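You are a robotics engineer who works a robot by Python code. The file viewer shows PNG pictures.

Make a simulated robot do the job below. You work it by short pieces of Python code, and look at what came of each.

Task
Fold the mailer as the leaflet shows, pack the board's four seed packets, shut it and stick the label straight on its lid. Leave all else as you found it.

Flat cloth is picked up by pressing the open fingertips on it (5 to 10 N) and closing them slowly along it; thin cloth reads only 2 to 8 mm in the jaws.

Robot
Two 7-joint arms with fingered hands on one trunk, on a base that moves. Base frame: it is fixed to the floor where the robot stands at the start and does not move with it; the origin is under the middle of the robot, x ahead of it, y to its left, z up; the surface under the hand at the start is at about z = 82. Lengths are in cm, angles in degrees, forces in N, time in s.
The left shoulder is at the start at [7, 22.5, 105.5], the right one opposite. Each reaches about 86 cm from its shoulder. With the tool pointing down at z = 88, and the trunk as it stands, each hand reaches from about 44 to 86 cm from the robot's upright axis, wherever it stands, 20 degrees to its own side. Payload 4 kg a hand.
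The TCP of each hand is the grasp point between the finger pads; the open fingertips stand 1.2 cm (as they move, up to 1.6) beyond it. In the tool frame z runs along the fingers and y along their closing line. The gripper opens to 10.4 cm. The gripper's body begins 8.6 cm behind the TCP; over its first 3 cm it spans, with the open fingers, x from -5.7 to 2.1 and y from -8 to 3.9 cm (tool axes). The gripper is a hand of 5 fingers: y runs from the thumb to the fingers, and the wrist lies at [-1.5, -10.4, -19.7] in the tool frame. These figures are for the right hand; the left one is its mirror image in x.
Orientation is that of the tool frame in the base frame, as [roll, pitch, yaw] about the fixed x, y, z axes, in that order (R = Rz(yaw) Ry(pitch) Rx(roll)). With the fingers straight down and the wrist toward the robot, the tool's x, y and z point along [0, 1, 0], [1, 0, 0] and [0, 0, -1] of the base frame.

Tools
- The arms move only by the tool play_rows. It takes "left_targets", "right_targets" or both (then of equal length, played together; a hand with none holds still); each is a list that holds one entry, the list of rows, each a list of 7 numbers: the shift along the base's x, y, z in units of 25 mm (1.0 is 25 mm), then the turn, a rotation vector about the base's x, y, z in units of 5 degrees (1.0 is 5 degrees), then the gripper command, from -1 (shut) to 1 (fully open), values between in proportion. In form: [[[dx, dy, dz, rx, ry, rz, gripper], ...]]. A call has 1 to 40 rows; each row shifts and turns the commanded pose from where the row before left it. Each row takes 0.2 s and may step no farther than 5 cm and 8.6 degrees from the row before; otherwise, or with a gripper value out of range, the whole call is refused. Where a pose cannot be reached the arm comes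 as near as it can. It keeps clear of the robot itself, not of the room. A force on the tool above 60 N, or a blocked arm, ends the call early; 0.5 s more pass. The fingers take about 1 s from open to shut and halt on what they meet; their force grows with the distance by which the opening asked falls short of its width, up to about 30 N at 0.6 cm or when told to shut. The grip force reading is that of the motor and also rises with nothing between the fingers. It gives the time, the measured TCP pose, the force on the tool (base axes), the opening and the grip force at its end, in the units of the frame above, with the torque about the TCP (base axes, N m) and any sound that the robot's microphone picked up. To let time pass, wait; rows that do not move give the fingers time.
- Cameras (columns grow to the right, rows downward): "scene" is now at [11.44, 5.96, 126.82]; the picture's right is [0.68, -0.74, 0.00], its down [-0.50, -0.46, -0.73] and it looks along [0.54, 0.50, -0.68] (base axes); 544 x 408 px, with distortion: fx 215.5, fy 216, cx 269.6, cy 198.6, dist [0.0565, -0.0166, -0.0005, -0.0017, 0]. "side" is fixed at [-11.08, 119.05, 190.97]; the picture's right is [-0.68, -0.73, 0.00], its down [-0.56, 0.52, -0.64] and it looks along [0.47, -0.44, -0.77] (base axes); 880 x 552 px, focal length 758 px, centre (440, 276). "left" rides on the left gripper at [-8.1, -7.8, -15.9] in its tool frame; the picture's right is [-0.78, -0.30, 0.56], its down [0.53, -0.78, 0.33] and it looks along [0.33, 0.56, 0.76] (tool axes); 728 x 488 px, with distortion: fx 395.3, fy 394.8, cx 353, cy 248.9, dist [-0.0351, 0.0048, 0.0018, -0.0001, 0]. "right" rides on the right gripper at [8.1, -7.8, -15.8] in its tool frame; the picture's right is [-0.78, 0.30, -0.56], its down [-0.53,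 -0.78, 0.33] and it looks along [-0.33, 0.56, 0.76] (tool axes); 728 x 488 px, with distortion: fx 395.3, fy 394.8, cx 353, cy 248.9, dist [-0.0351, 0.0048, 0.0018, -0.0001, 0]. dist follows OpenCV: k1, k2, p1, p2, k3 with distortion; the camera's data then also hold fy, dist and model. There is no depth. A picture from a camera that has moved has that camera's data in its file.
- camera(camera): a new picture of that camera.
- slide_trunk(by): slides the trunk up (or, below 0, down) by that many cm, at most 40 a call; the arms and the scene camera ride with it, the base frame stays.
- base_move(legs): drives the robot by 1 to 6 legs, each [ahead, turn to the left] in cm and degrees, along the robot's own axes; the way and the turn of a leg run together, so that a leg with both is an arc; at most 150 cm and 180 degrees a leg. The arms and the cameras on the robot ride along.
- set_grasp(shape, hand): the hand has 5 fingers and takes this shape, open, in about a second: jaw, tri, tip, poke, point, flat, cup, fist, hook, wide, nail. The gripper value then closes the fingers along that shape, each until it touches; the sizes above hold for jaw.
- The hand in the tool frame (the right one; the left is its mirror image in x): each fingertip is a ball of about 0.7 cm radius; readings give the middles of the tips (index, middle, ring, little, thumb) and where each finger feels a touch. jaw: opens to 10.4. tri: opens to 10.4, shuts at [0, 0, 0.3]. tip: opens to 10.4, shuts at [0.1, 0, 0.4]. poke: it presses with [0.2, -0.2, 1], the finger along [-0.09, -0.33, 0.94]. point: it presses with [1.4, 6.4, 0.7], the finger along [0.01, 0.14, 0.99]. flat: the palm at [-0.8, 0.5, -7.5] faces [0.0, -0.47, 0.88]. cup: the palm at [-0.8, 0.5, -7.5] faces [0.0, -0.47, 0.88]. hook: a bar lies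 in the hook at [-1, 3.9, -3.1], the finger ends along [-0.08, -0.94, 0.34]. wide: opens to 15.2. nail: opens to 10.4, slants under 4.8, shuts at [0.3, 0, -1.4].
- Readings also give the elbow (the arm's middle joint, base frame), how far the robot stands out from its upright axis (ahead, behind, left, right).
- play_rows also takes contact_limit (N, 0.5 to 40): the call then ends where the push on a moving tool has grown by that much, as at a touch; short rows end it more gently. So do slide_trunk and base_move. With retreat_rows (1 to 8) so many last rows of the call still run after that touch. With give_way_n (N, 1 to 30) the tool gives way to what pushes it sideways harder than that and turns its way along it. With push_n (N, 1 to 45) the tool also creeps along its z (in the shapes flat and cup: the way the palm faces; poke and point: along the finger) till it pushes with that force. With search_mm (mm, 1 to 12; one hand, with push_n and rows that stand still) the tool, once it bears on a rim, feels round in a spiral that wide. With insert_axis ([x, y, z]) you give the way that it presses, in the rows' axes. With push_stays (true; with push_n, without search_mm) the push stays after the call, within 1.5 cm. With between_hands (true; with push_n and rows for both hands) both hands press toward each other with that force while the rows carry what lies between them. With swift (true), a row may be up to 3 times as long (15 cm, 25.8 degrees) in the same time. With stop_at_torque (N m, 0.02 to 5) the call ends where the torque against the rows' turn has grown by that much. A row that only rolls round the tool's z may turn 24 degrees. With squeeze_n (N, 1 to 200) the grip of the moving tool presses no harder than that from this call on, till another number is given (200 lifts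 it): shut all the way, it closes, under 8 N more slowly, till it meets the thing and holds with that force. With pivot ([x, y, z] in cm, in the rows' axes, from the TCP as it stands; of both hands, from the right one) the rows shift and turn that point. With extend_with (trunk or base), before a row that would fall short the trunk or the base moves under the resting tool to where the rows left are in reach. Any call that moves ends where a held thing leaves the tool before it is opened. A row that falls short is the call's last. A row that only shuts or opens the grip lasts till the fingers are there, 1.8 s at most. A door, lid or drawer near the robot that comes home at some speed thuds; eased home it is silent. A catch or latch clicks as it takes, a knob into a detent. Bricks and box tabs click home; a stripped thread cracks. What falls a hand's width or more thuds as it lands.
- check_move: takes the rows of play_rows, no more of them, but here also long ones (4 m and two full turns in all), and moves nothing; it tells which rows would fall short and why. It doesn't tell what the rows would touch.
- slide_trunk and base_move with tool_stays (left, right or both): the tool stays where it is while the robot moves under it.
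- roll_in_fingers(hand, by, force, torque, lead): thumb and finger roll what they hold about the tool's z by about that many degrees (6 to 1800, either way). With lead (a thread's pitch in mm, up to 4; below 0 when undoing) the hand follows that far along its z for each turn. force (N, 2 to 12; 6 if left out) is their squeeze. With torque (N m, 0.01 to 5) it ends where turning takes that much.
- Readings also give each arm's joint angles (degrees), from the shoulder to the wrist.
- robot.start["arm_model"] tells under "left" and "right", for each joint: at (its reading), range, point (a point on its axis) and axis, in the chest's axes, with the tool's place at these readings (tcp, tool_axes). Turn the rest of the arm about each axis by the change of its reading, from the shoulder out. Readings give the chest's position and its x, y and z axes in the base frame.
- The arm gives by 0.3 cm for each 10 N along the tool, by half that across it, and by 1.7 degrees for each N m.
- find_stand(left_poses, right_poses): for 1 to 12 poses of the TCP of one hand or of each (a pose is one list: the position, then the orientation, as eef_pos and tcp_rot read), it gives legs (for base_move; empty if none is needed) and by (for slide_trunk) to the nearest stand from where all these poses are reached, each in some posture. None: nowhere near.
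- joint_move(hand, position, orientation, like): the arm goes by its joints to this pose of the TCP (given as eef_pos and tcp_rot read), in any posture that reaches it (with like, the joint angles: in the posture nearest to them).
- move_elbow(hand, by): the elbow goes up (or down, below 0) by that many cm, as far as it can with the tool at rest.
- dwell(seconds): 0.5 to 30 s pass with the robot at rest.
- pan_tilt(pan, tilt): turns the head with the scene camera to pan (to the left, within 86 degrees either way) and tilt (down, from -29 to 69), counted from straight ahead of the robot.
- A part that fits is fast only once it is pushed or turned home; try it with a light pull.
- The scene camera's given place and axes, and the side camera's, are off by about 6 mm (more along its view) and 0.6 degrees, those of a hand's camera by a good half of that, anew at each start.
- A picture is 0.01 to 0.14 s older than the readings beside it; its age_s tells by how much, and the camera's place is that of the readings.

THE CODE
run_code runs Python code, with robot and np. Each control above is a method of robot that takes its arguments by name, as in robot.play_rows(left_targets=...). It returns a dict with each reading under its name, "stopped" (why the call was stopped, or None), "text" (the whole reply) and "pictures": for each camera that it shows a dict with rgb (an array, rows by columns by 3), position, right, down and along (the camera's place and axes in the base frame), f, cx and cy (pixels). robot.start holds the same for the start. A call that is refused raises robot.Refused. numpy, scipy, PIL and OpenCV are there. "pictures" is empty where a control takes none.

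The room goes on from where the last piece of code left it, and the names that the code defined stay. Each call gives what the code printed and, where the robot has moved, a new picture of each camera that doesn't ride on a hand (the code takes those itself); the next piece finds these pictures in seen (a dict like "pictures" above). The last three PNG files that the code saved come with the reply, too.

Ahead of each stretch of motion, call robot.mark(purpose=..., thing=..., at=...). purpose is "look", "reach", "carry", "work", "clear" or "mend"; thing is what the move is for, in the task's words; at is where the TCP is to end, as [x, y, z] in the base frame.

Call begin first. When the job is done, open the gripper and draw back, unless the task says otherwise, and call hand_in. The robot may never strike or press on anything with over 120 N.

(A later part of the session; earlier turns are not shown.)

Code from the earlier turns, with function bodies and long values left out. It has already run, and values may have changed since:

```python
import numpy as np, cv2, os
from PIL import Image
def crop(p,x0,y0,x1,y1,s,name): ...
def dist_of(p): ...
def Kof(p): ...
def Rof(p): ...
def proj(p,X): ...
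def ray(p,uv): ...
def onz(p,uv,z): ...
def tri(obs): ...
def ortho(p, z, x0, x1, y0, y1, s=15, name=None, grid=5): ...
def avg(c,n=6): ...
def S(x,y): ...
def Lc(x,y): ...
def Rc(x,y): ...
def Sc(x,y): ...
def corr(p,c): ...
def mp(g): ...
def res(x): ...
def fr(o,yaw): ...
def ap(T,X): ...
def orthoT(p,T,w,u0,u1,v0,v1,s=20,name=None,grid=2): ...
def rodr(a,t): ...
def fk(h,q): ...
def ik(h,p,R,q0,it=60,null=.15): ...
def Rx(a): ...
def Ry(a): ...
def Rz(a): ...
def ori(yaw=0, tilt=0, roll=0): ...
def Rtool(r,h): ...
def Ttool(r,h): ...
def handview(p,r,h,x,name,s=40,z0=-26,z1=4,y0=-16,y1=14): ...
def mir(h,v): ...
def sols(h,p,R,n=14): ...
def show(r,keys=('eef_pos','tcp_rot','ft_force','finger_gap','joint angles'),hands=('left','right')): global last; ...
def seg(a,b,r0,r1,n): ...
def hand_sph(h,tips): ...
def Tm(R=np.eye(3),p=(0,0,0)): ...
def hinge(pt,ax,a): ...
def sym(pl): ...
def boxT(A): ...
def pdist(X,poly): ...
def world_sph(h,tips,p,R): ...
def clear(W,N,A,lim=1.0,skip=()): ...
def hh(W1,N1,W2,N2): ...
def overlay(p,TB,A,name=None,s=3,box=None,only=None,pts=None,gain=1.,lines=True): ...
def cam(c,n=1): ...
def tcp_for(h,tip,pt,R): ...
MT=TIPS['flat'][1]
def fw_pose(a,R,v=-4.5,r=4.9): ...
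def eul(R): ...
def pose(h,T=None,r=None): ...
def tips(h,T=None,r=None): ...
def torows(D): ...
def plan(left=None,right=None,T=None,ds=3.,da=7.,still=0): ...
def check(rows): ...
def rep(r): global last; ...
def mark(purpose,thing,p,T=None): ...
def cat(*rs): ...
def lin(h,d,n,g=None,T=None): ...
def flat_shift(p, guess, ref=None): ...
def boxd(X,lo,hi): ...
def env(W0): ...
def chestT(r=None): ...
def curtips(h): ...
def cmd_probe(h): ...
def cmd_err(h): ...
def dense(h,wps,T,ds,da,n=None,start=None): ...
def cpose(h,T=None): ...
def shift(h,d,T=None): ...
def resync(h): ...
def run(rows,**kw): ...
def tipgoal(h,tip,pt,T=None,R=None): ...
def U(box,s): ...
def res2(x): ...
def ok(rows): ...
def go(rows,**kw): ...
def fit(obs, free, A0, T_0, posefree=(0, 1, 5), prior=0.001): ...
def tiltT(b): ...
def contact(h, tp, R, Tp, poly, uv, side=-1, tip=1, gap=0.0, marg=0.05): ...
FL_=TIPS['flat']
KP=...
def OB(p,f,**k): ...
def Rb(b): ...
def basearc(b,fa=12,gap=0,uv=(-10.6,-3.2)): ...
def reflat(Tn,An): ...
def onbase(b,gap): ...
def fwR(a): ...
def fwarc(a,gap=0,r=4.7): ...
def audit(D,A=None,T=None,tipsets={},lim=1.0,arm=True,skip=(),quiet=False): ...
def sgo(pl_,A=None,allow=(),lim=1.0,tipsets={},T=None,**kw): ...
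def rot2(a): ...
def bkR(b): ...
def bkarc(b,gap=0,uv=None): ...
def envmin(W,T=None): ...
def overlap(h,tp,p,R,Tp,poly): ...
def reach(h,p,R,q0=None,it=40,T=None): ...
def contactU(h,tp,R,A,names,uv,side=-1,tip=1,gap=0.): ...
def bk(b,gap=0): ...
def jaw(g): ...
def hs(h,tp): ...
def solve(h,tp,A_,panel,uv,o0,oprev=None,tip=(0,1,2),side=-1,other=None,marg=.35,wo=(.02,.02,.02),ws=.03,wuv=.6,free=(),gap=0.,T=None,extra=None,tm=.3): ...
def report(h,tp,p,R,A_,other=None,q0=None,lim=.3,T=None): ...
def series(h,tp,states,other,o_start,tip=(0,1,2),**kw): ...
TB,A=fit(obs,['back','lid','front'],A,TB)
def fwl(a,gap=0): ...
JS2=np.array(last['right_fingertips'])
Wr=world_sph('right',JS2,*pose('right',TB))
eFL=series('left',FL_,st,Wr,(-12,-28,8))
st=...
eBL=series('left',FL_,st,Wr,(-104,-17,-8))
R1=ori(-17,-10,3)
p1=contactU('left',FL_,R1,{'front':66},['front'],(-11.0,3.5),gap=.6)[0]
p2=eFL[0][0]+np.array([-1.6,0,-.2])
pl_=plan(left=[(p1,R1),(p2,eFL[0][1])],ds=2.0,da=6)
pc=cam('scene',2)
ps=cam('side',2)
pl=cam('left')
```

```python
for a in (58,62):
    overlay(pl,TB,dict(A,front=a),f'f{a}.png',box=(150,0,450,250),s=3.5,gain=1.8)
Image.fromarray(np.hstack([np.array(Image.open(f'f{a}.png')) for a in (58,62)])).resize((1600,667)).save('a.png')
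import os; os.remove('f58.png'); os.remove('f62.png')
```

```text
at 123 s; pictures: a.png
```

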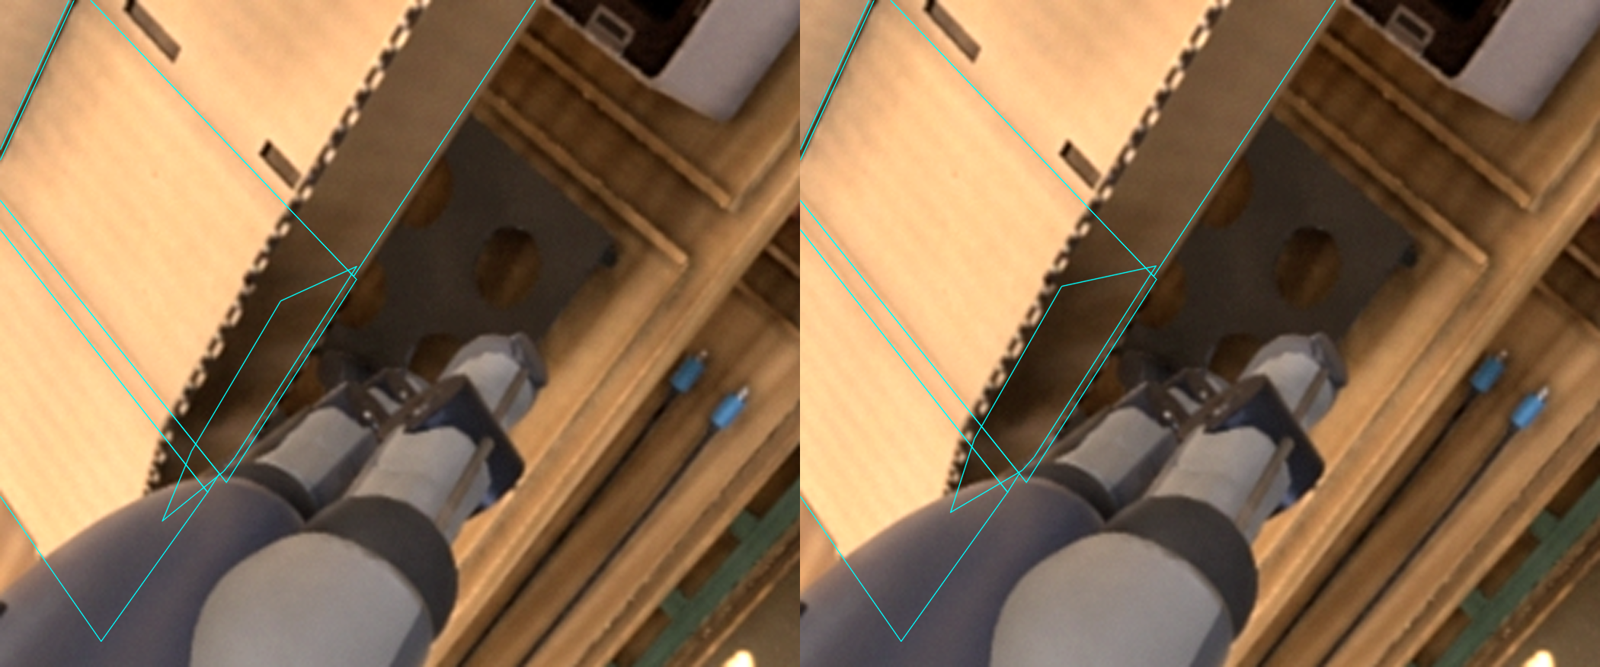

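```python
A['front']=65
st=[(dict(A,front=f,earFL=e),'earFL',(-9.2,15.2),o) for f,e,o in [(65,0,(-12,-28,8)),(76,20,(-22,-26,6)),(76,45,(-35,-24,4)),(72,70,(-45,-22,2)),(68,95,(-52,-20,1)),(64,115,(-57,-19,1)),(62,135,(-60,-18,1))]]
eFL=series('left',FL_,st,Wr,(-12,-24,8))
mark('work','mailer front-left ear',eFL[-1][0])
r=sgo(plan(left=eFL[:4],ds=1.5,da=5),None,contact_limit=7)
pc=cam('scene',2); ps=cam('side',2); pl=cam('left'); A_=st[3][0]
print(overlay(ps,TB,A_,'a.png')); print(overlay(pc,TB,A_,'b.png')); print(overlay(pl,TB,A_,'c.png'))
```

```text
{'earFL': 0} ori [-12. -19.   8.] cost 0.03   tcp [-19.   14.5   2.7] {'earFL': (-0.12, 'ring')} {} hh 12.4 [37, 45, -89, 138, 18, -96, 75] 
{'earFL': 20} ori [-15. -21.   7.] cost 0.02   tcp [-16.9  16.5   4.4] {'earFL': (-0.05, 'middle')} {} hh 11.6 [37, 50, -81, 138, 27, -93, 66] 
{'earFL': 45} ori [-21. -22.   6.] cost 0.06   tcp [-14.   17.6   5. ] {'earFL': (-0.05, 'middle')} {} hh 10.3 [40, 52, -78, 135, 34, -87, 55] 
{'earFL': 70} ori [-28. -22.   4.] cost 0.08   tcp [-11.4  18.1   5.4] {'earFL': (-0.05, 'index')} {} hh 9.1 [43, 53, -75, 131, 40, -82, 44] 
{'earFL': 95} ori [-36. -22.   3.] cost 0.08   tcp [-10.3  17.1   5.7] {'earFL': (-0.05, 'index')} {} hh 7.7 [44, 52, -75, 129, 43, -79, 36] 
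{'earFL': 115} ori [-42. -21.   3.] cost 0.06   tcp [-9.9 16.3  5.7] {'earFL': (-0.05, 'index')} {} hh 6.3 [44, 51, -75, 128, 45, -77, 29] 
{'earFL': 135} ori [-48. -20.   2.] cost 0.05   tcp [-10.   15.4   5.3] {'earFL': (-0.05, 'index')} {} hh 5.1 [44, 50, -75, 127, 46, -75, 24] 
rows 8 {}
t 127.6 stopped: None
  left tcp [-11.53  18.07   5.39] F [-1.5  0.1  0.6] gap 0.0 gripF 0.1 q [61, 54, -96, 131, 43, -74, 52]
  right tcp [ 0.75 -0.77  1.17] F [ 0.3 -0.9 20.7] gap 0.0 gripF 29.8 q [29, 26, -52, 99, 55, -62, -38]
  >> left_touch: [[-1.66, 10.26, -3.37], -, -, -, -] | left joints allow a turn about the tool's z of: [220.0, -110.0]
((427, 105, 665, 385), 3.929)
((179, 128, 364, 264), 6)
((0, 0, 658, 345), 1.976)
at 128 s; pictures: scene, side, a.png, b.png, c.png
```

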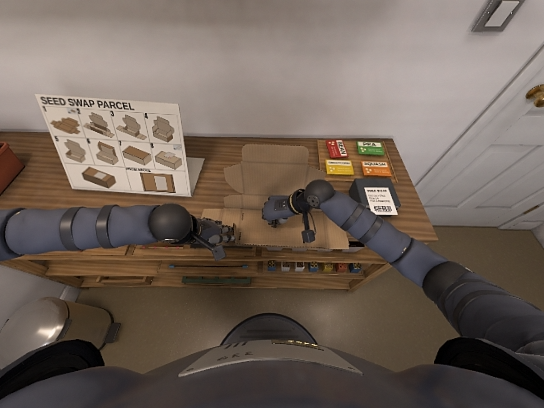

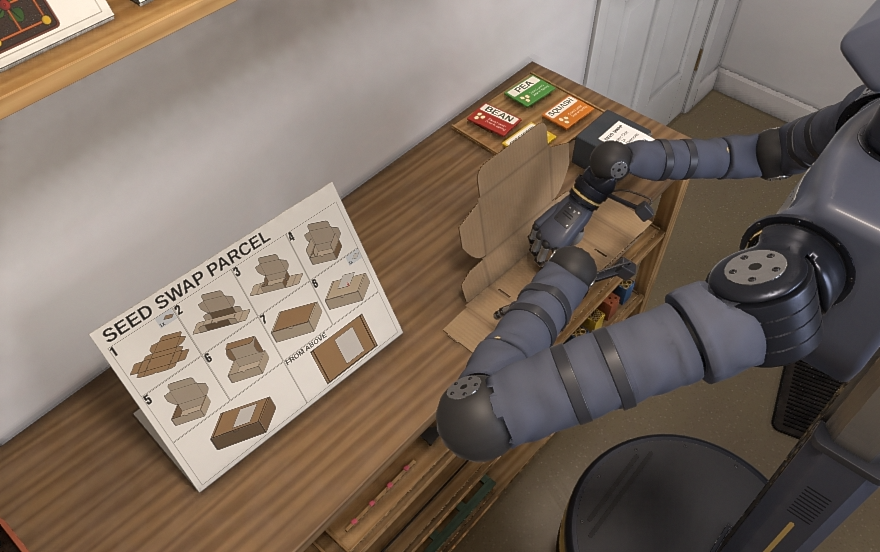

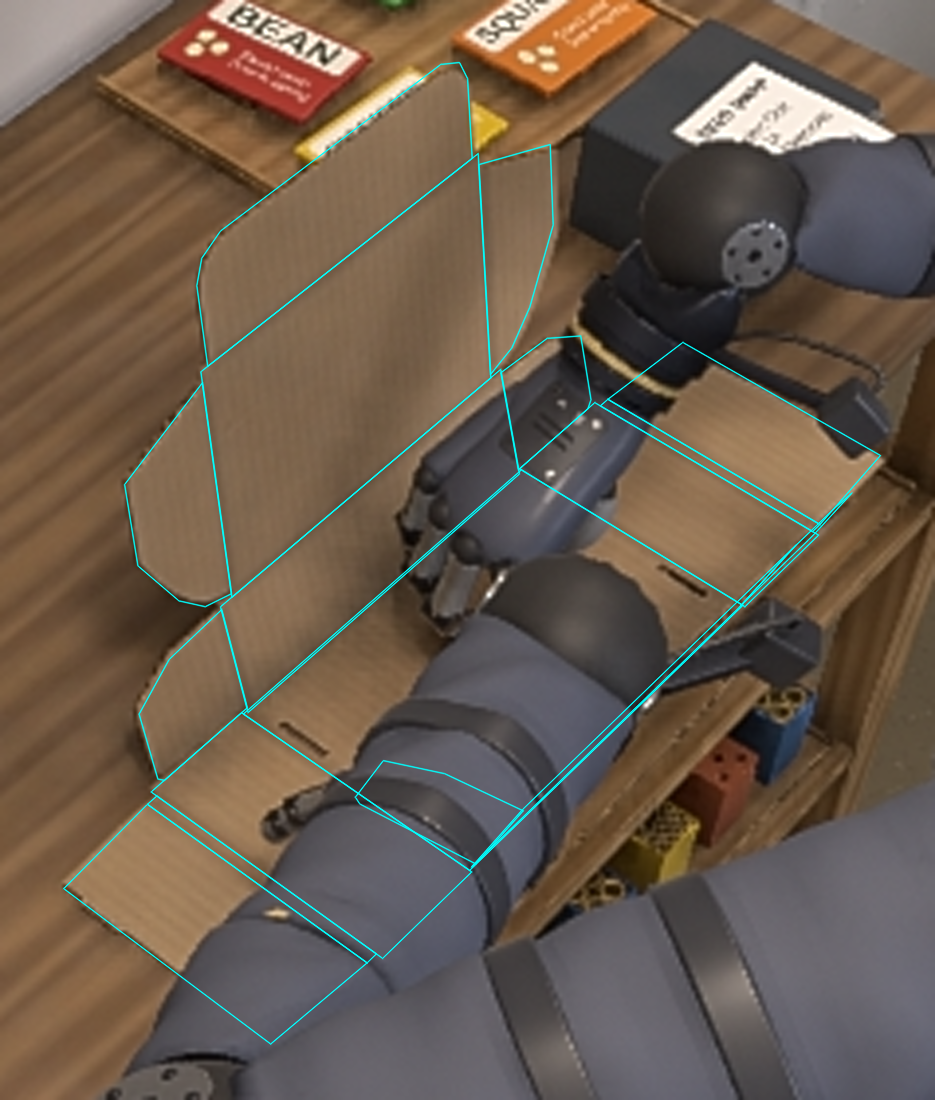

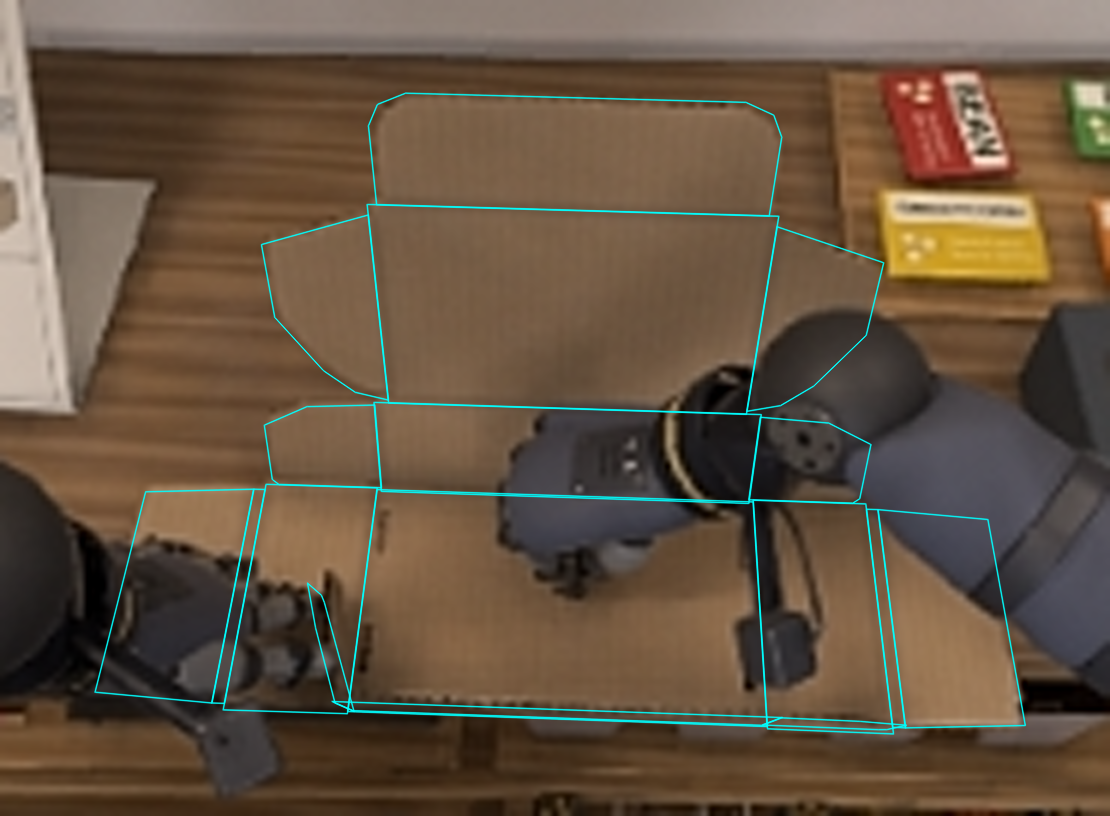

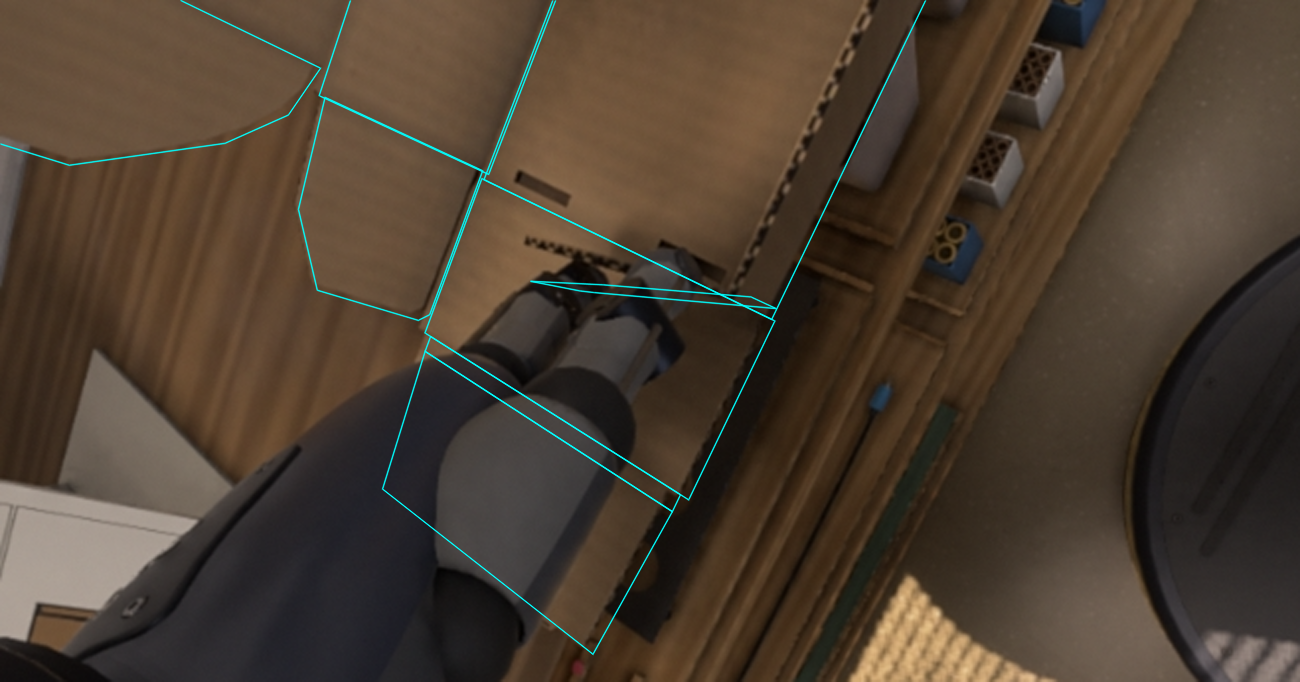

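```python
print(last['left_fingertips']); print(tips('left',TB).round(1))
r=sgo(plan(left=eFL[4:],ds=1.5,da=5),None,contact_limit=6)
print(last['left_fingertips']); print(tips('left',TB).round(1))
pc=cam('scene',2); pl=cam('left'); pr=cam('right'); A_=st[6][0]
print(overlay(pr,TB,A_,'a.png',gain=1.4)); print(overlay(pc,TB,A_,'b.png')); print(overlay(pl,TB,A_,'c.png',gain=1.4))
```

```text
[[-1.15, 9.84, -2.78], [1.04, 10.44, -1.66], [3.28, 9.81, -2.34], [5.52, 7.58, -3.61], [-4.02, 5.77, -4.69]]
[[-3.1 12.3  4.1]
 [-1.9 14.2  3. ]
 [-1.2 16.3  4.1]
 [-1.5 18.9  6.3]
 [-7.3 11.   7.2]]
rows 4 {}
t 129.4 stopped: None
  left tcp [-10.04  15.32   5.24] F [-0.2  1.3 -0.3] gap 9.62 gripF 0.1 q [64, 52, -98, 127, 48, -64, 33]
  right tcp [ 0.75 -0.77  1.17] F [ 1.  -1.2 20.4] gap 0.0 gripF 30.6 q [29, 26, -52, 99, 55, -62, -38]
  >> left_touch: [[-1.69, 9.46, -2.12], -, -, -, -] | left joints allow a turn about the tool's z of: [210.0, -120.0]
[[-1.25, 9.43, -2.32], [1.04, 10.44, -1.66], [3.28, 9.81, -2.34], [5.52, 7.58, -3.61], [-4.02, 5.77, -4.69]]
[[-4.5  7.3  4.2]
 [-2.3  8.4  3.3]
 [-0.9 10.1  4.2]
 [-0.4 12.8  6.3]
 [-8.4  7.4  7.6]]
((0, 0, 728, 488), 1.786)
((179, 128, 364, 266), 6)
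((0, 0, 462, 432), 2.546)
at 130 s; pictures: scene, side, a.png, b.png, c.png
```

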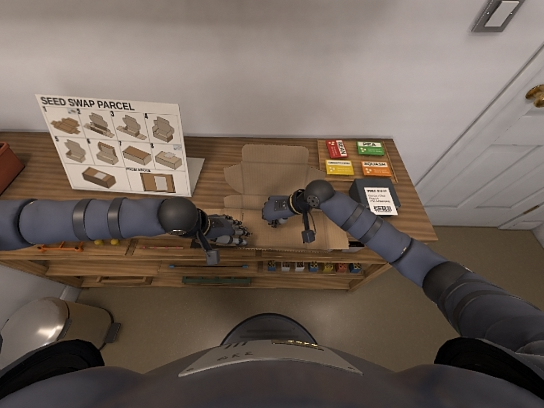

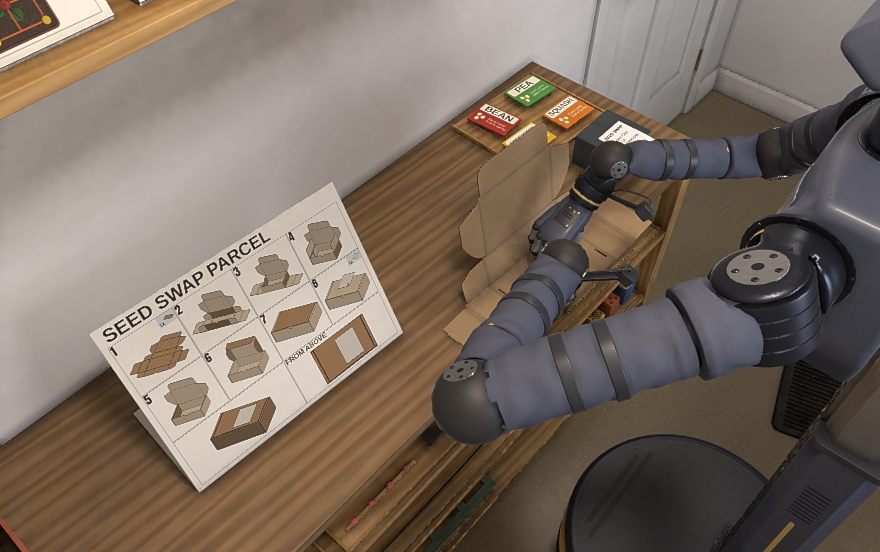

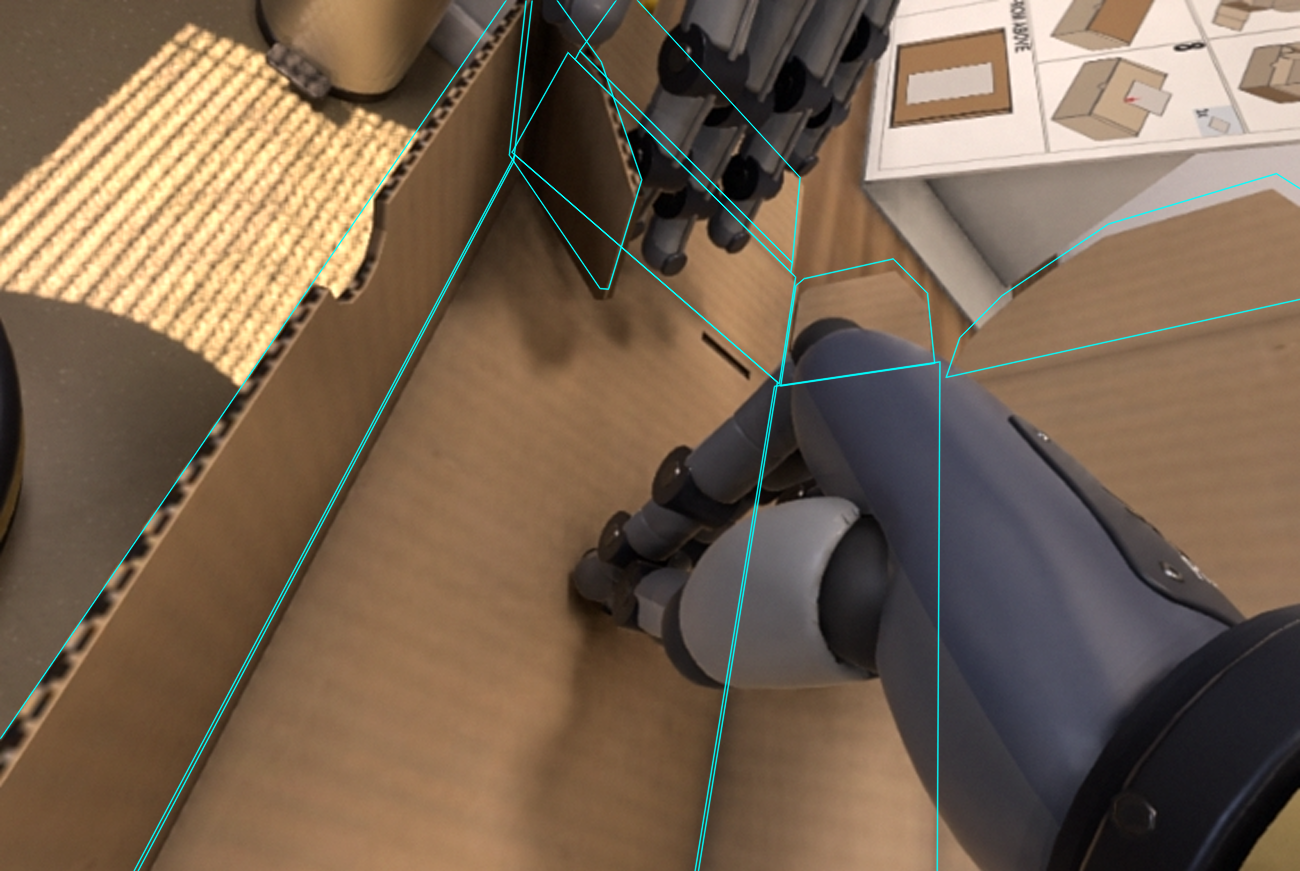

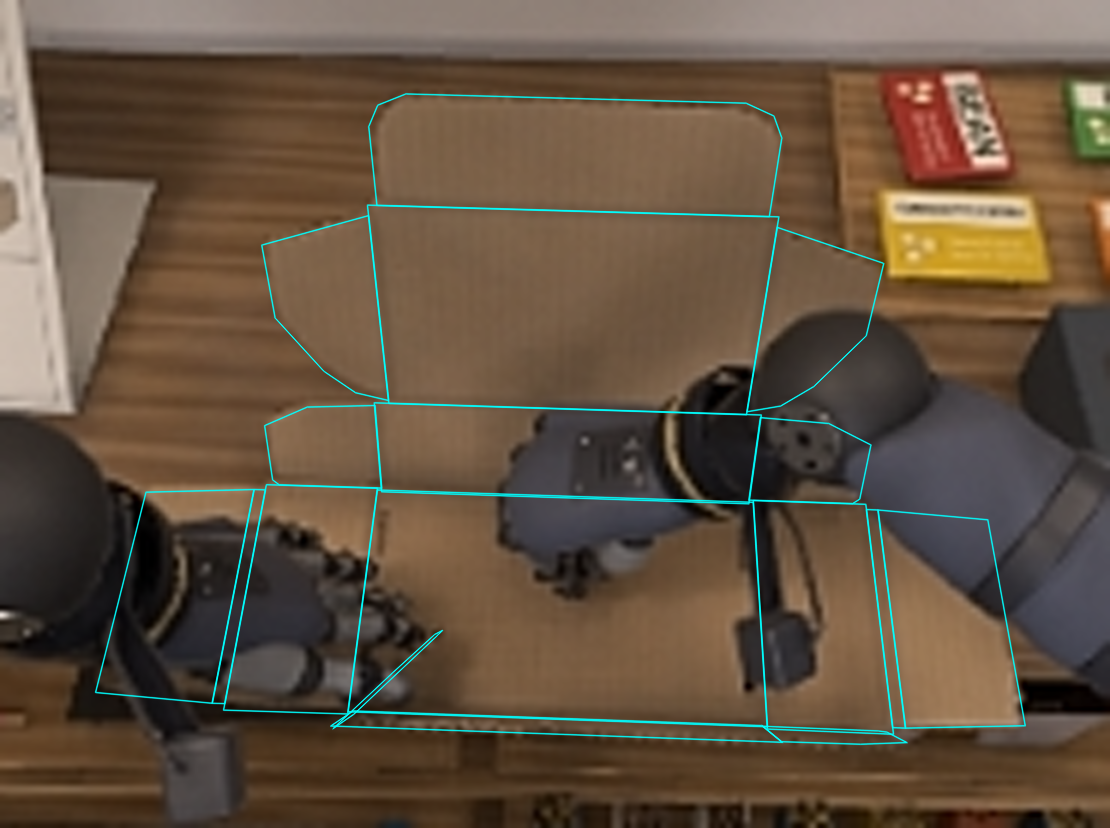

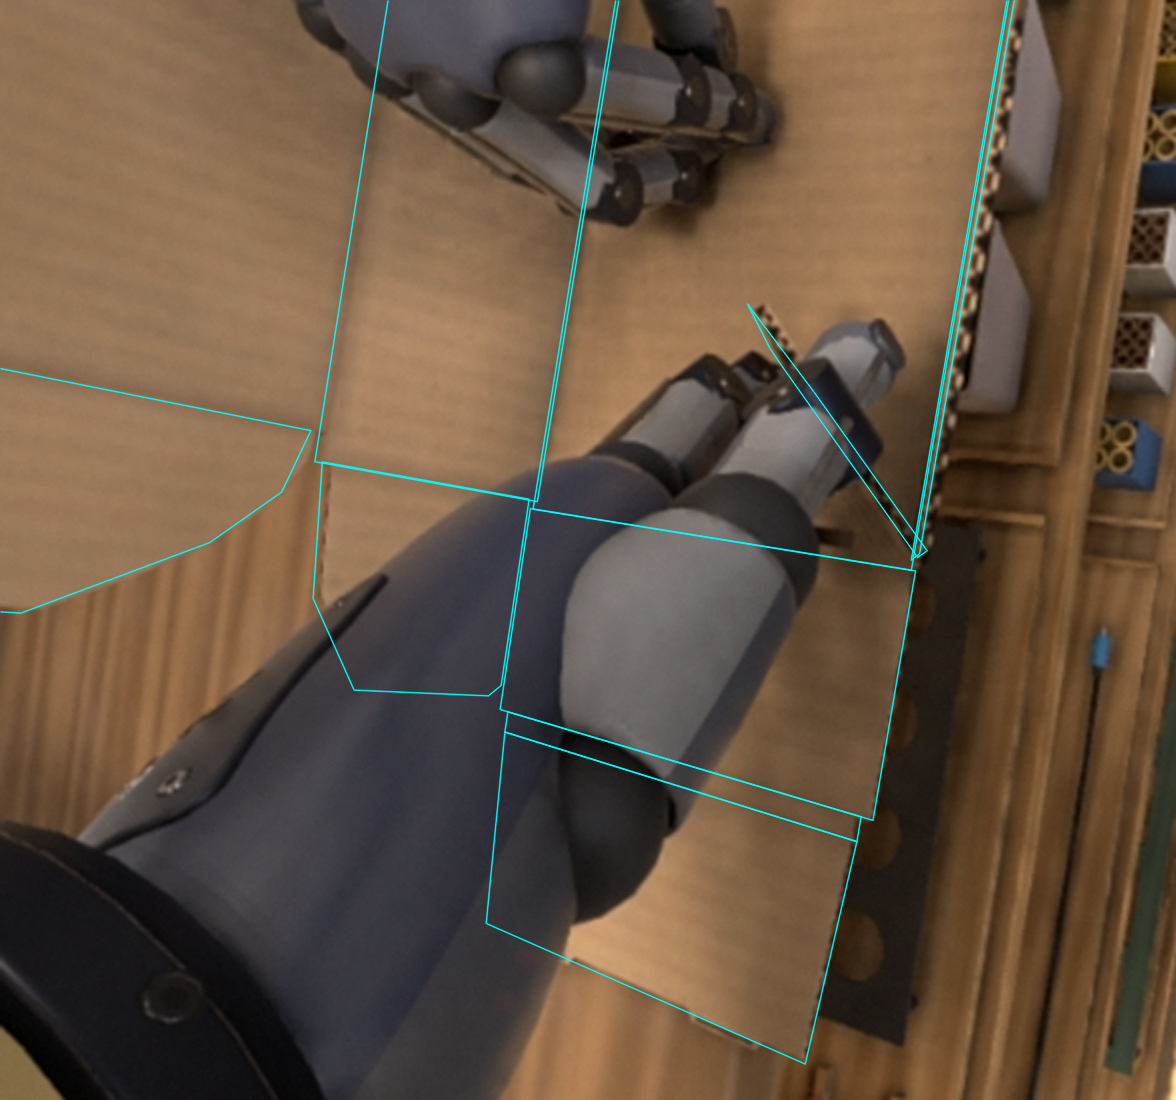

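```python
A['back']=71; A['lid']=7; A['earFL']=66; A['front']=64
st=[(dict(A,back=f,earBL=e),'earBL',(9.2,15.2),o) for f,e,o in [(71,0,(-100,-17,-8)),(81,20,(-100,-17,-8)),(81,45,(-102,-15,-4)),(77,70,(-102,-13,2)),(73,95,(-100,-11,6)),(70,115,(-99,-9,10)),(68,135,(-98,-7,14))]]
eBL=series('left',FL_,st,Wr,(-100,-17,-8))
def viaT(h,tip,pt,o): R=ori(*o); return (tcp_for(h,tip,pt,R),R)
w=[viaT('left',MT,(-0.3,15.2,3.2),(-52,-21,0)),viaT('left',MT,(3.5,18.2,2.6),(-70,-22,-6)),viaT('left',MT,(8.0,18.6,2.0),(-84,-22,-11)),viaT('left',MT,(10.6,16.6,1.6),(-93,-19,-12)),(eBL[0][0]+[.8,0,0],eBL[0][1])]
pl_=plan(left=w,ds=2.5,da=7)
audit(pl_[1],lambda t:dict(A,earFL=np.interp(t,[0,.2,1],[135,66,66])),tipsets={'left':FL_,'right':JS2},lim=2.5); check(pl_[0])
```

```text
{'earBL': 0} ori [-103.  -18.  -11.] cost 0.08   tcp [11.6 24.3  3.2] {'earBL': (-0.17, 'index')} {'table': 0.9} hh 12.3 [66, 25, -78, 48, 93, -85, -84] 
{'earBL': 20} ori [-102.  -18.  -10.] cost 0.00   tcp [ 9.3 24.2  3.3] {'earBL': (-0.05, 'index')} {'table': 1.1} hh 11.2 [61, 31, -72, 60, 88, -85, -78] 
{'earBL': 45} ori [-102.  -17.   -8.] cost 0.01   tcp [ 6.9 23.9  3.8] {'earBL': (-0.05, 'index')} {} hh 9.9 [58, 36, -70, 71, 87, -84, -73] 
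{'earBL': 70} ori [-102.  -16.   -5.] cost 0.02   tcp [ 4.5 23.4  4.4] {'earBL': (-0.05, 'middle')} {} hh 8.7 [55, 42, -68, 82, 87, -80, -70] 
{'earBL': 95} ori [-101.  -14.   -2.] cost 0.02   tcp [ 2.9 21.4  4.3] {'earBL': (-0.05, 'middle')} {} hh 6.5 [52, 44, -67, 89, 85, -76, -66] 
{'earBL': 115} ori [-101.  -12.    2.] cost 0.02   tcp [ 2.2 19.7  3.7] {'earBL': (-0.05, 'ring')} {} hh 4.9 [49, 44, -66, 93, 83, -72, -65] 
{'earBL': 135} ori [-94. -14.   3.] cost 0.06   tcp [ 1.6 18.   3.7] {'earBL': (-0.05, 'ring')} {} hh 3.2 [47, 45, -66, 98, 76, -69, -52] 
rows 13 {'left front': (1.46, 'thumb', 0), 'left earFL': (-0.11, 'index', 0), 'right base': (0.12, 'middle', 0), 'right back': (1.8, 'little', 0), 'left table': (0.9, 'middle', 13), 'left sideL': (1.76, 'middle', 9), 'left topL': (1.57, 'middle', 9), 'left innerL': (1.5, 'middle', 9), 'left earBL': (0.46, 'index', 12), 'left leaflet': (1.17, 'wrist', 13)}
CHECK every row is in reach
left fingertips at the last pose, as now bent (base frame): [[49.6, 56.5, 84.8], [51.5, 55.4, 83.4], [53.9, 55.4, 83.9], [56.6, 56.7, 85.2], [48.0, 59.5, 88.7]]
at 130 s; pictures: scene, side
```

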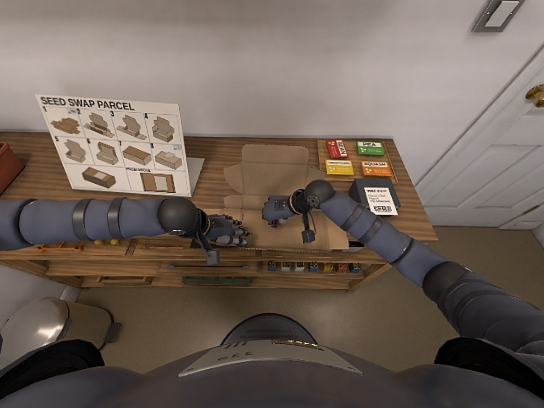

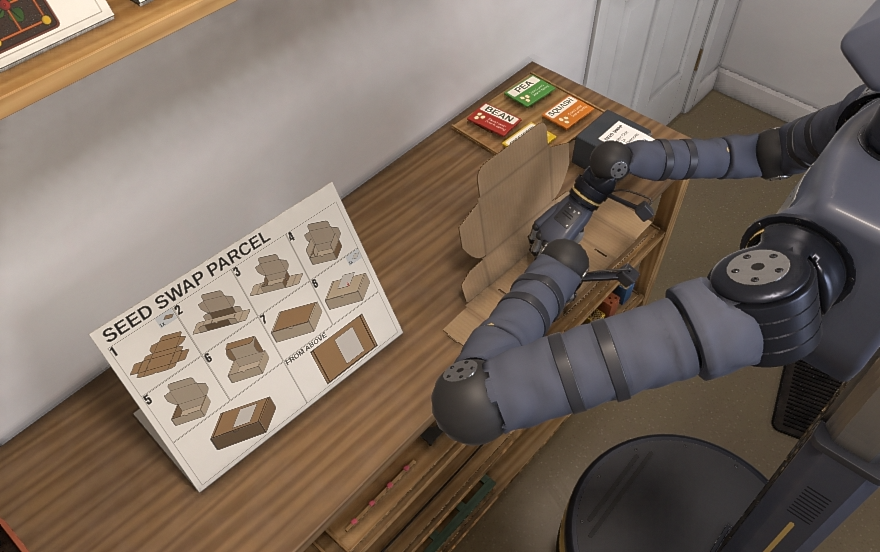

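```python
def exleaf(h,tp,m=3.0):
    def f(p,R):
        W,N=world_sph(h,tp,p,R); return [1.5*max(m-envmin(W)['leaflet'],0)]
    return f
st=[(dict(A,back=f,earBL=e),'earBL',(9.2,15.3),o) for f,e,o in [(71,0,(-95,-20,-12)),(81,20,(-98,-19,-10)),(81,45,(-100,-16,-6)),(77,70,(-100,-14,0)),(73,95,(-100,-12,3)),(70,115,(-98,-12,4)),(68,135,(-96,-12,6))]]
eBL=series('left',FL_,st,Wr,(-95,-20,-12),extra=exleaf('left',FL_))
print([round(envmin(world_sph('left',FL_,*e)[0])['leaflet'],1) for e in eBL])
w=[viaT('left',MT,(-0.3,15.2,3.2),(-52,-21,0)),viaT('left',MT,(3.5,18.2,2.6),(-68,-23,-6)),viaT('left',MT,(8.0,18.8,2.0),(-80,-24,-12)),viaT('left',MT,(10.8,16.8,1.6),(-88,-22,-14)),(eBL[0][0]+[.7,0,0],eBL[0][1])]
pl_=plan(left=w,ds=2.5,da=7)
audit(pl_[1],lambda t:dict(A,earFL=np.interp(t,[0,.2,1],[135,66,66])),tipsets={'left':FL_,'right':JS2},lim=3.); check(pl_[0])
```

```text
{'earBL': 0} ori [-97. -26. -15.] cost 0.09   tcp [11.2 24.3  4.3] {'earBL': (-0.16, 'index')} {'table': 0.6} hh 12.7 [68, 23, -82, 48, 90, -88, -75] 
{'earBL': 20} ori [-98. -24. -14.] cost 0.01   tcp [ 8.9 24.3  4.2] {'earBL': (-0.05, 'index')} {'table': 0.9} hh 11.6 [63, 29, -76, 60, 87, -88, -70] 
{'earBL': 45} ori [-98. -21. -11.] cost 0.02   tcp [ 6.6 23.8  4.3] {'earBL': (-0.05, 'index')} {} hh 10.1 [60, 35, -73, 71, 86, -86, -67] 
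{'earBL': 70} ori [-99. -19.  -8.] cost 0.03   tcp [ 4.  23.4  5.1] {'earBL': (-0.05, 'middle')} {} hh 8.7 [57, 41, -71, 82, 86, -82, -64] 
{'earBL': 95} ori [-99. -17.  -4.] cost 0.02   tcp [ 2.6 21.4  4.9] {'earBL': (-0.05, 'middle')} {} hh 6.5 [55, 43, -70, 89, 85, -78, -61] 
{'earBL': 115} ori [-99. -15.  -2.] cost 0.01   tcp [ 1.7 19.6  4.4] {'earBL': (-0.05, 'ring')} {} hh 4.8 [52, 44, -69, 93, 82, -75, -58] 
{'earBL': 135} ori [-94. -14.   3.] cost 0.03   tcp [ 1.5 17.9  3.7] {'earBL': (-0.04, 'ring')} {} hh 3.2 [48, 45, -67, 98, 77, -68, -52] 
[3.0, 4.6, 6.8, 9.9, 12.1, 13.6, 15.0]
rows 13 {'left table': (0.62, 'middle', 13), 'left base': (2.68, 'middle', 1), 'left front': (1.46, 'thumb', 0), 'left earFL': (-0.11, 'index', 0), 'right base': (0.12, 'middle', 0), 'right back': (1.8, 'little', 0), 'right lid': (2.77, 'little', 0), 'left sideL': (1.88, 'middle', 8), 'left topL': (1.64, 'middle', 8), 'left innerL': (1.56, 'middle', 9), 'left earBL': (0.45, 'index', 12), 'left leaflet': (1.79, 'wrist', 12)}
CHECK every row is in reach
left fingertips at the last pose, as now bent (base frame): [[49.5, 56.5, 84.8], [51.4, 55.8, 83.1], [53.8, 55.8, 83.5], [56.5, 57.1, 84.9], [47.9, 58.9, 89.1]]
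at 130 s; pictures: scene, side
```

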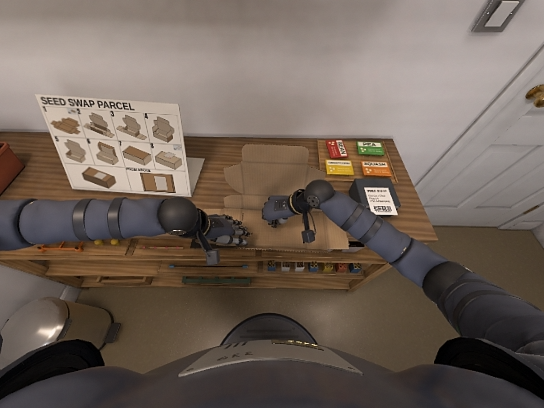

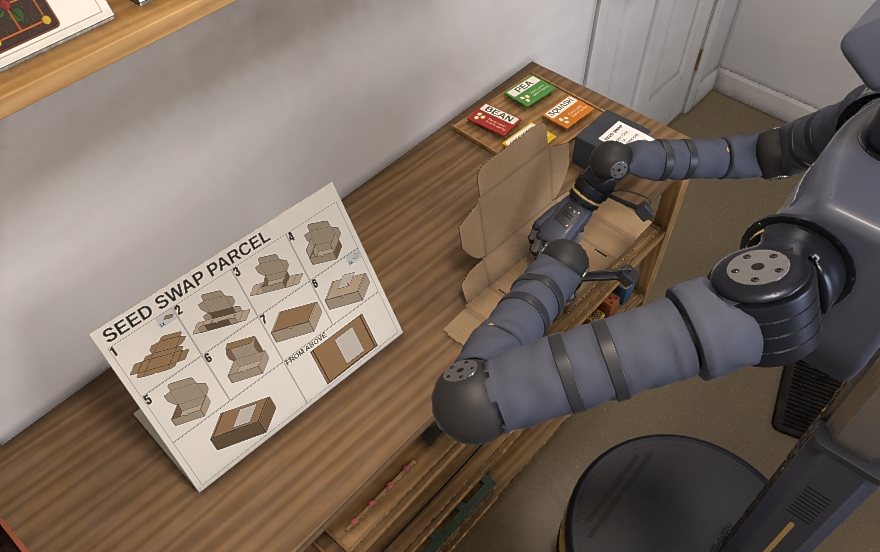

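```python
w=[viaT('left',MT,(-0.3,15.2,3.2),(-52,-21,0)),viaT('left',MT,(3.5,18.2,2.6),(-68,-25,-6)),viaT('left',MT,(7.8,18.7,2.0),(-80,-28,-13)),viaT('left',MT,(10.4,16.6,1.6),(-89,-28,-16)),(eBL[0][0]+[.5,0,.1],eBL[0][1])]
pl_=plan(left=w,ds=2.5,da=7)
bad,wv=audit(pl_[1],lambda t:dict(A,earFL=np.interp(t,[0,.2,1],[135,66,66])),tipsets={'left':FL_,'right':JS2},lim=3.)
assert wv.get('left leaflet',(9,))[0]>2.3
mark('reach','mailer back-left ear',w[-1][0])
r=sgo(pl_,None)
pc=cam('scene',2); pl=cam('left'); ps=cam('side',2)
print(overlay(ps,TB,A,'a.png',gain=1.2)); print(overlay(pc,TB,A,'b.png')); print(overlay(pl,TB,A,'c.png',gain=1.4))
```

```text
rows 13 {'left table': (0.72, 'middle', 13), 'left base': (2.68, 'middle', 1), 'left front': (1.46, 'thumb', 0), 'left earFL': (-0.11, 'index', 0), 'right base': (0.12, 'middle', 0), 'right back': (1.8, 'little', 0), 'right lid': (2.77, 'little', 0), 'left sideL': (1.78, 'middle', 9), 'left topL': (1.54, 'middle', 9), 'left innerL': (1.45, 'middle', 9), 'left earBL': (0.21, 'index', 12), 'left leaflet': (2.32, 'wrist', 12)}
rows 13 {'left table': (0.59, 'middle', 13)}
t 132.8 stopped: None
  left tcp [11.81 25.17  4.38] F [ 3.4 11.1  3.5] gap 9.62 gripF 0.1 q [73, 22, -94, 45, 101, -84, -78]
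  right tcp [ 0.67 -0.69  1.27] F [ 0.1 -4.7 21.7] gap 0.0 gripF 29.8 q [29, 26, -52, 99, 55, -62, -38]
  >> left_touch: [[-1.18, 9.23, -1.53], -, -, -, -] | left joints allow a turn about the tool's z of: [20.0, -210.0]
((427, 105, 665, 385), 3.929)
((179, 127, 364, 265), 6)
((0, 0, 604, 252), 2.152)
at 133 s; pictures: scene, side, a.png, b.png, c.png
```

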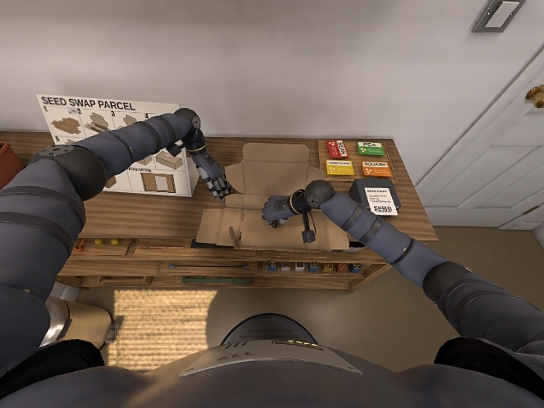

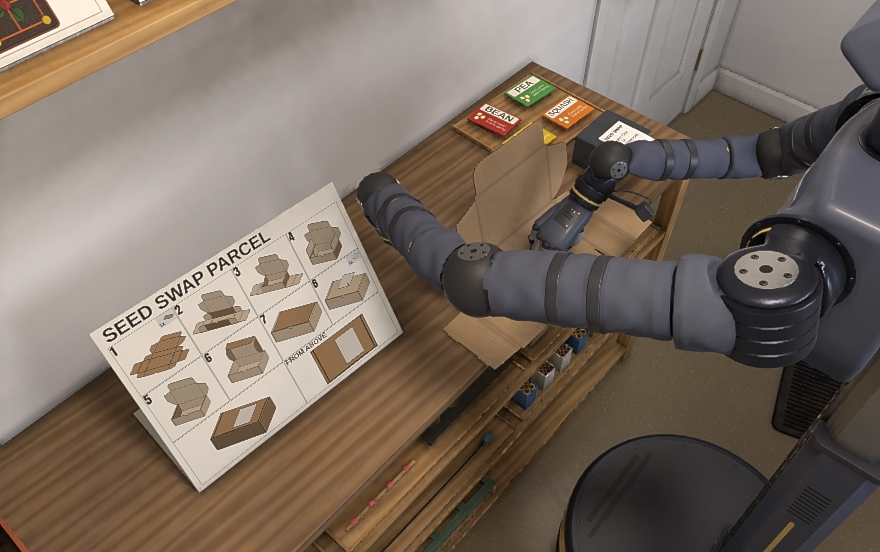

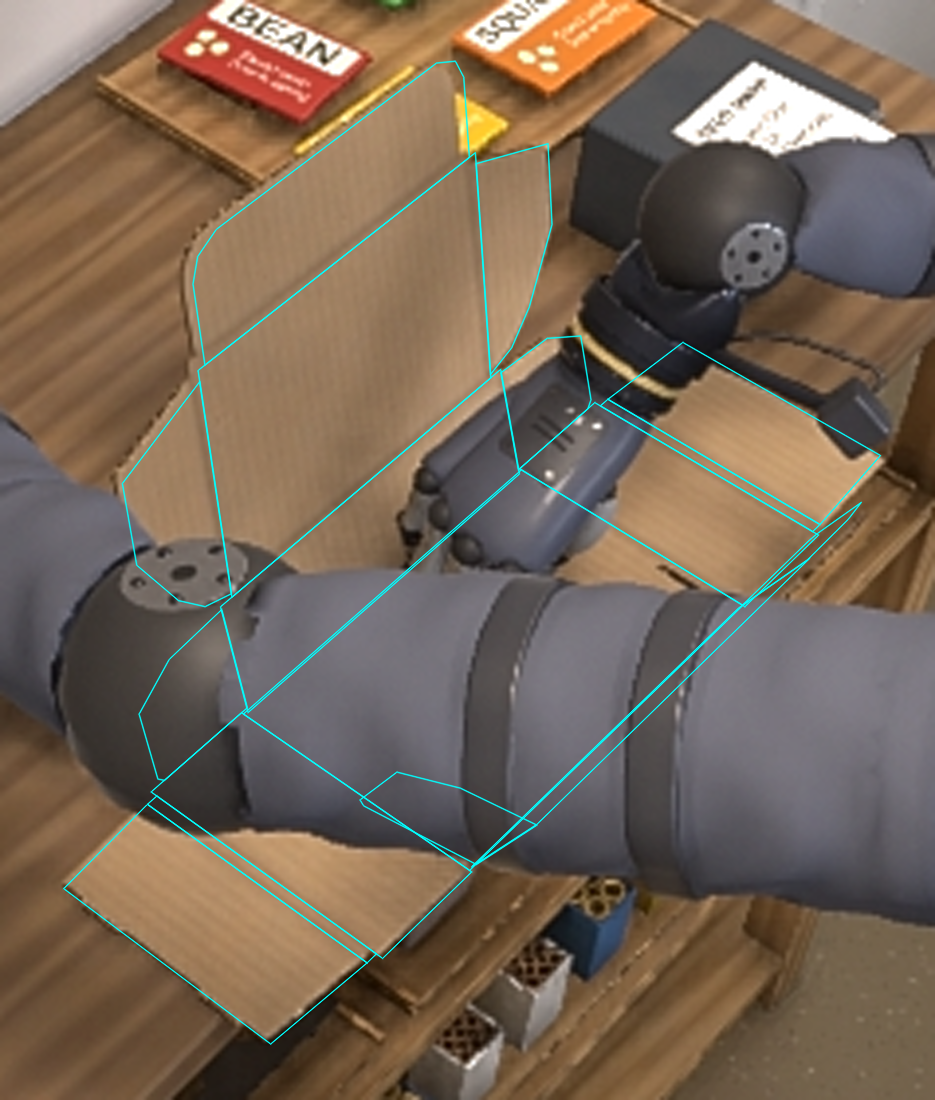

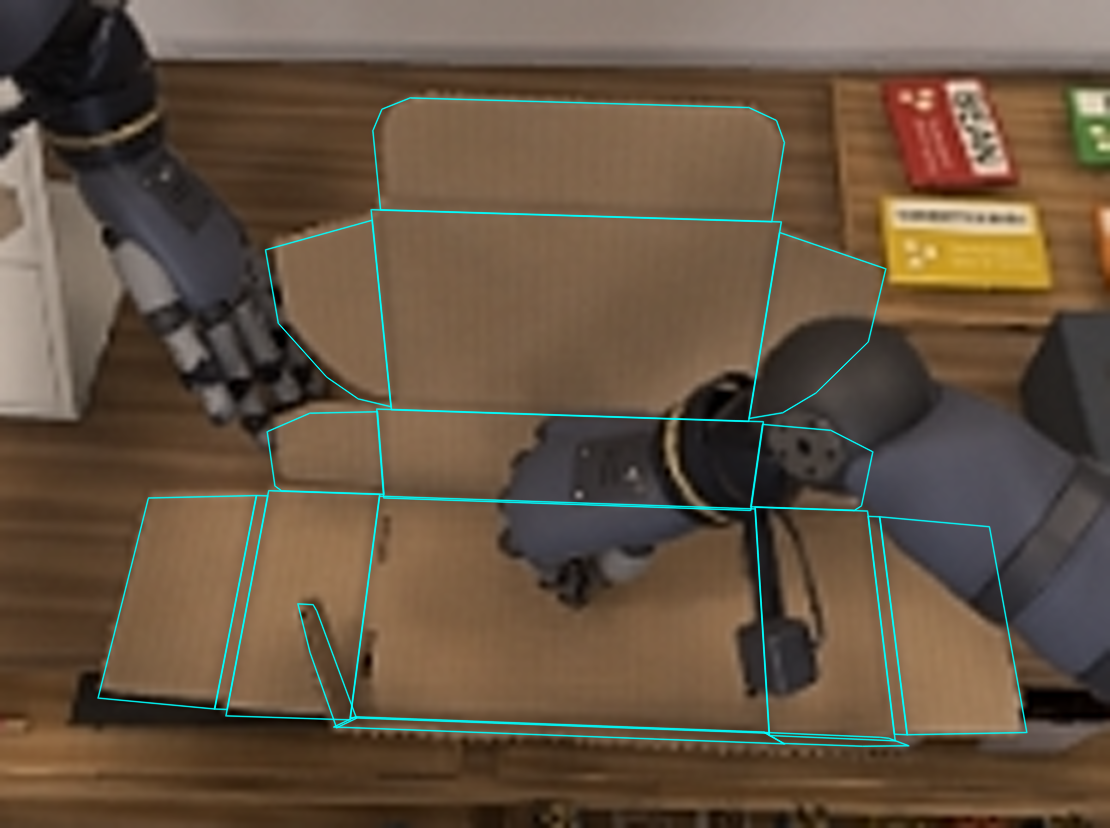

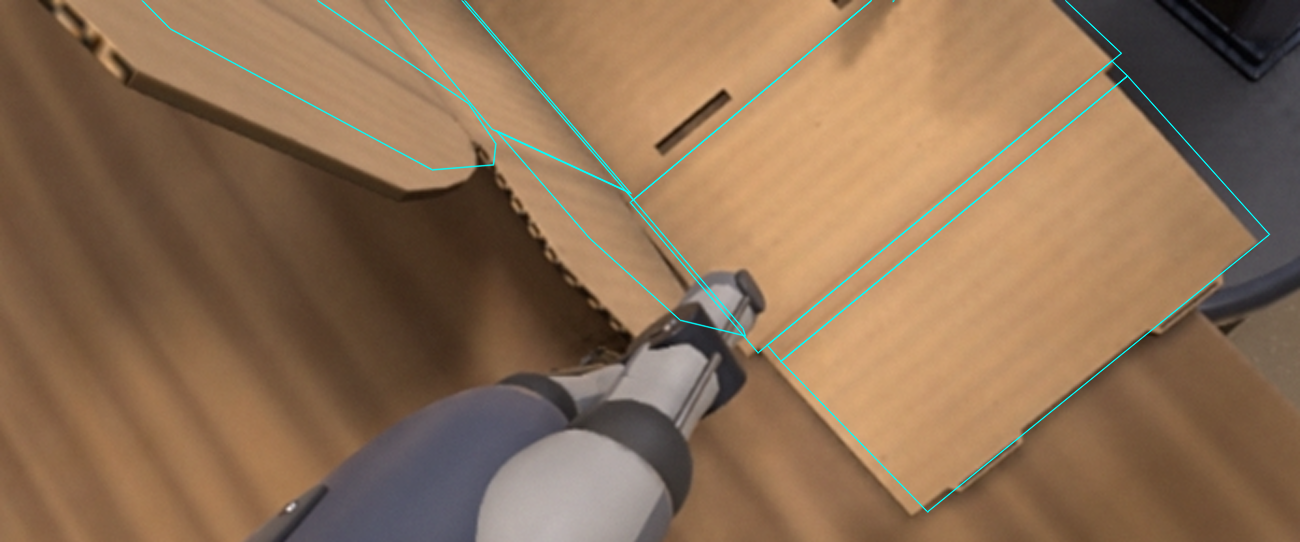

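```python
print(tips('left',TB).round(2)); p,R=pose('left',TB); print('touch',(R@np.array([-1.18,9.23,-1.53])+p).round(2)); print(cpose('left')[0],eul(cpose('left')[1]) )
for k in ('slotLB','slotLF','innerLB','innerLF','dustL','dustL2','earBL','bwL','sideLB'): print(k,KP[k])
crop(pl,150,0,450,250,4,'a.png')
for b,e in((71,0),(69,-3),(68,-6)): print(b,e,ap(boxT(dict(back=b,earBL=e))['earBL'],[[7.3,16.75,0],[9.2,16.75,-.16],[11.18,16.75,0]]).round(2).tolist())
```

```text
[[ 9.   17.21  2.16]
 [10.66 15.13  1.1 ]
 [13.07 15.08  1.36]
 [15.96 16.15  2.82]
 [ 7.45 18.44  7.04]]
touch [ 8.8  16.53  2.08]
[11.65389414 24.33436688  4.35404184] [-154.15154375522084, 15.131311894487652, -7.329123679520668]
slotLB ('base', (3.47, 10.14))
slotLF ('base', (-3.47, 10.14))
innerLB ('innerL', (6.01, 23.81))
innerLF ('innerL', (-6.01, 23.81))
dustL ('dustL', (23.15, 15.09))
dustL2 ('dustL', (18.7, 15.09))
earBL ('earBL', (11.07, 16.64))
bwL ('back', (12.85, 10.5))
sideLB ('sideL', (6.76, 17.1))
71 0 [[6.81, 16.75, 0.53], [7.58, 16.75, 2.28], [8.07, 16.75, 4.2]]
69 -3 [[7.13, 16.75, 0.41], [7.96, 16.74, 2.13], [8.52, 16.75, 4.03]]
68 -6 [[7.44, 16.72, 0.28], [8.3, 16.71, 1.98], [8.9, 16.72, 3.88]]
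at 133 s; pictures: a.png
```

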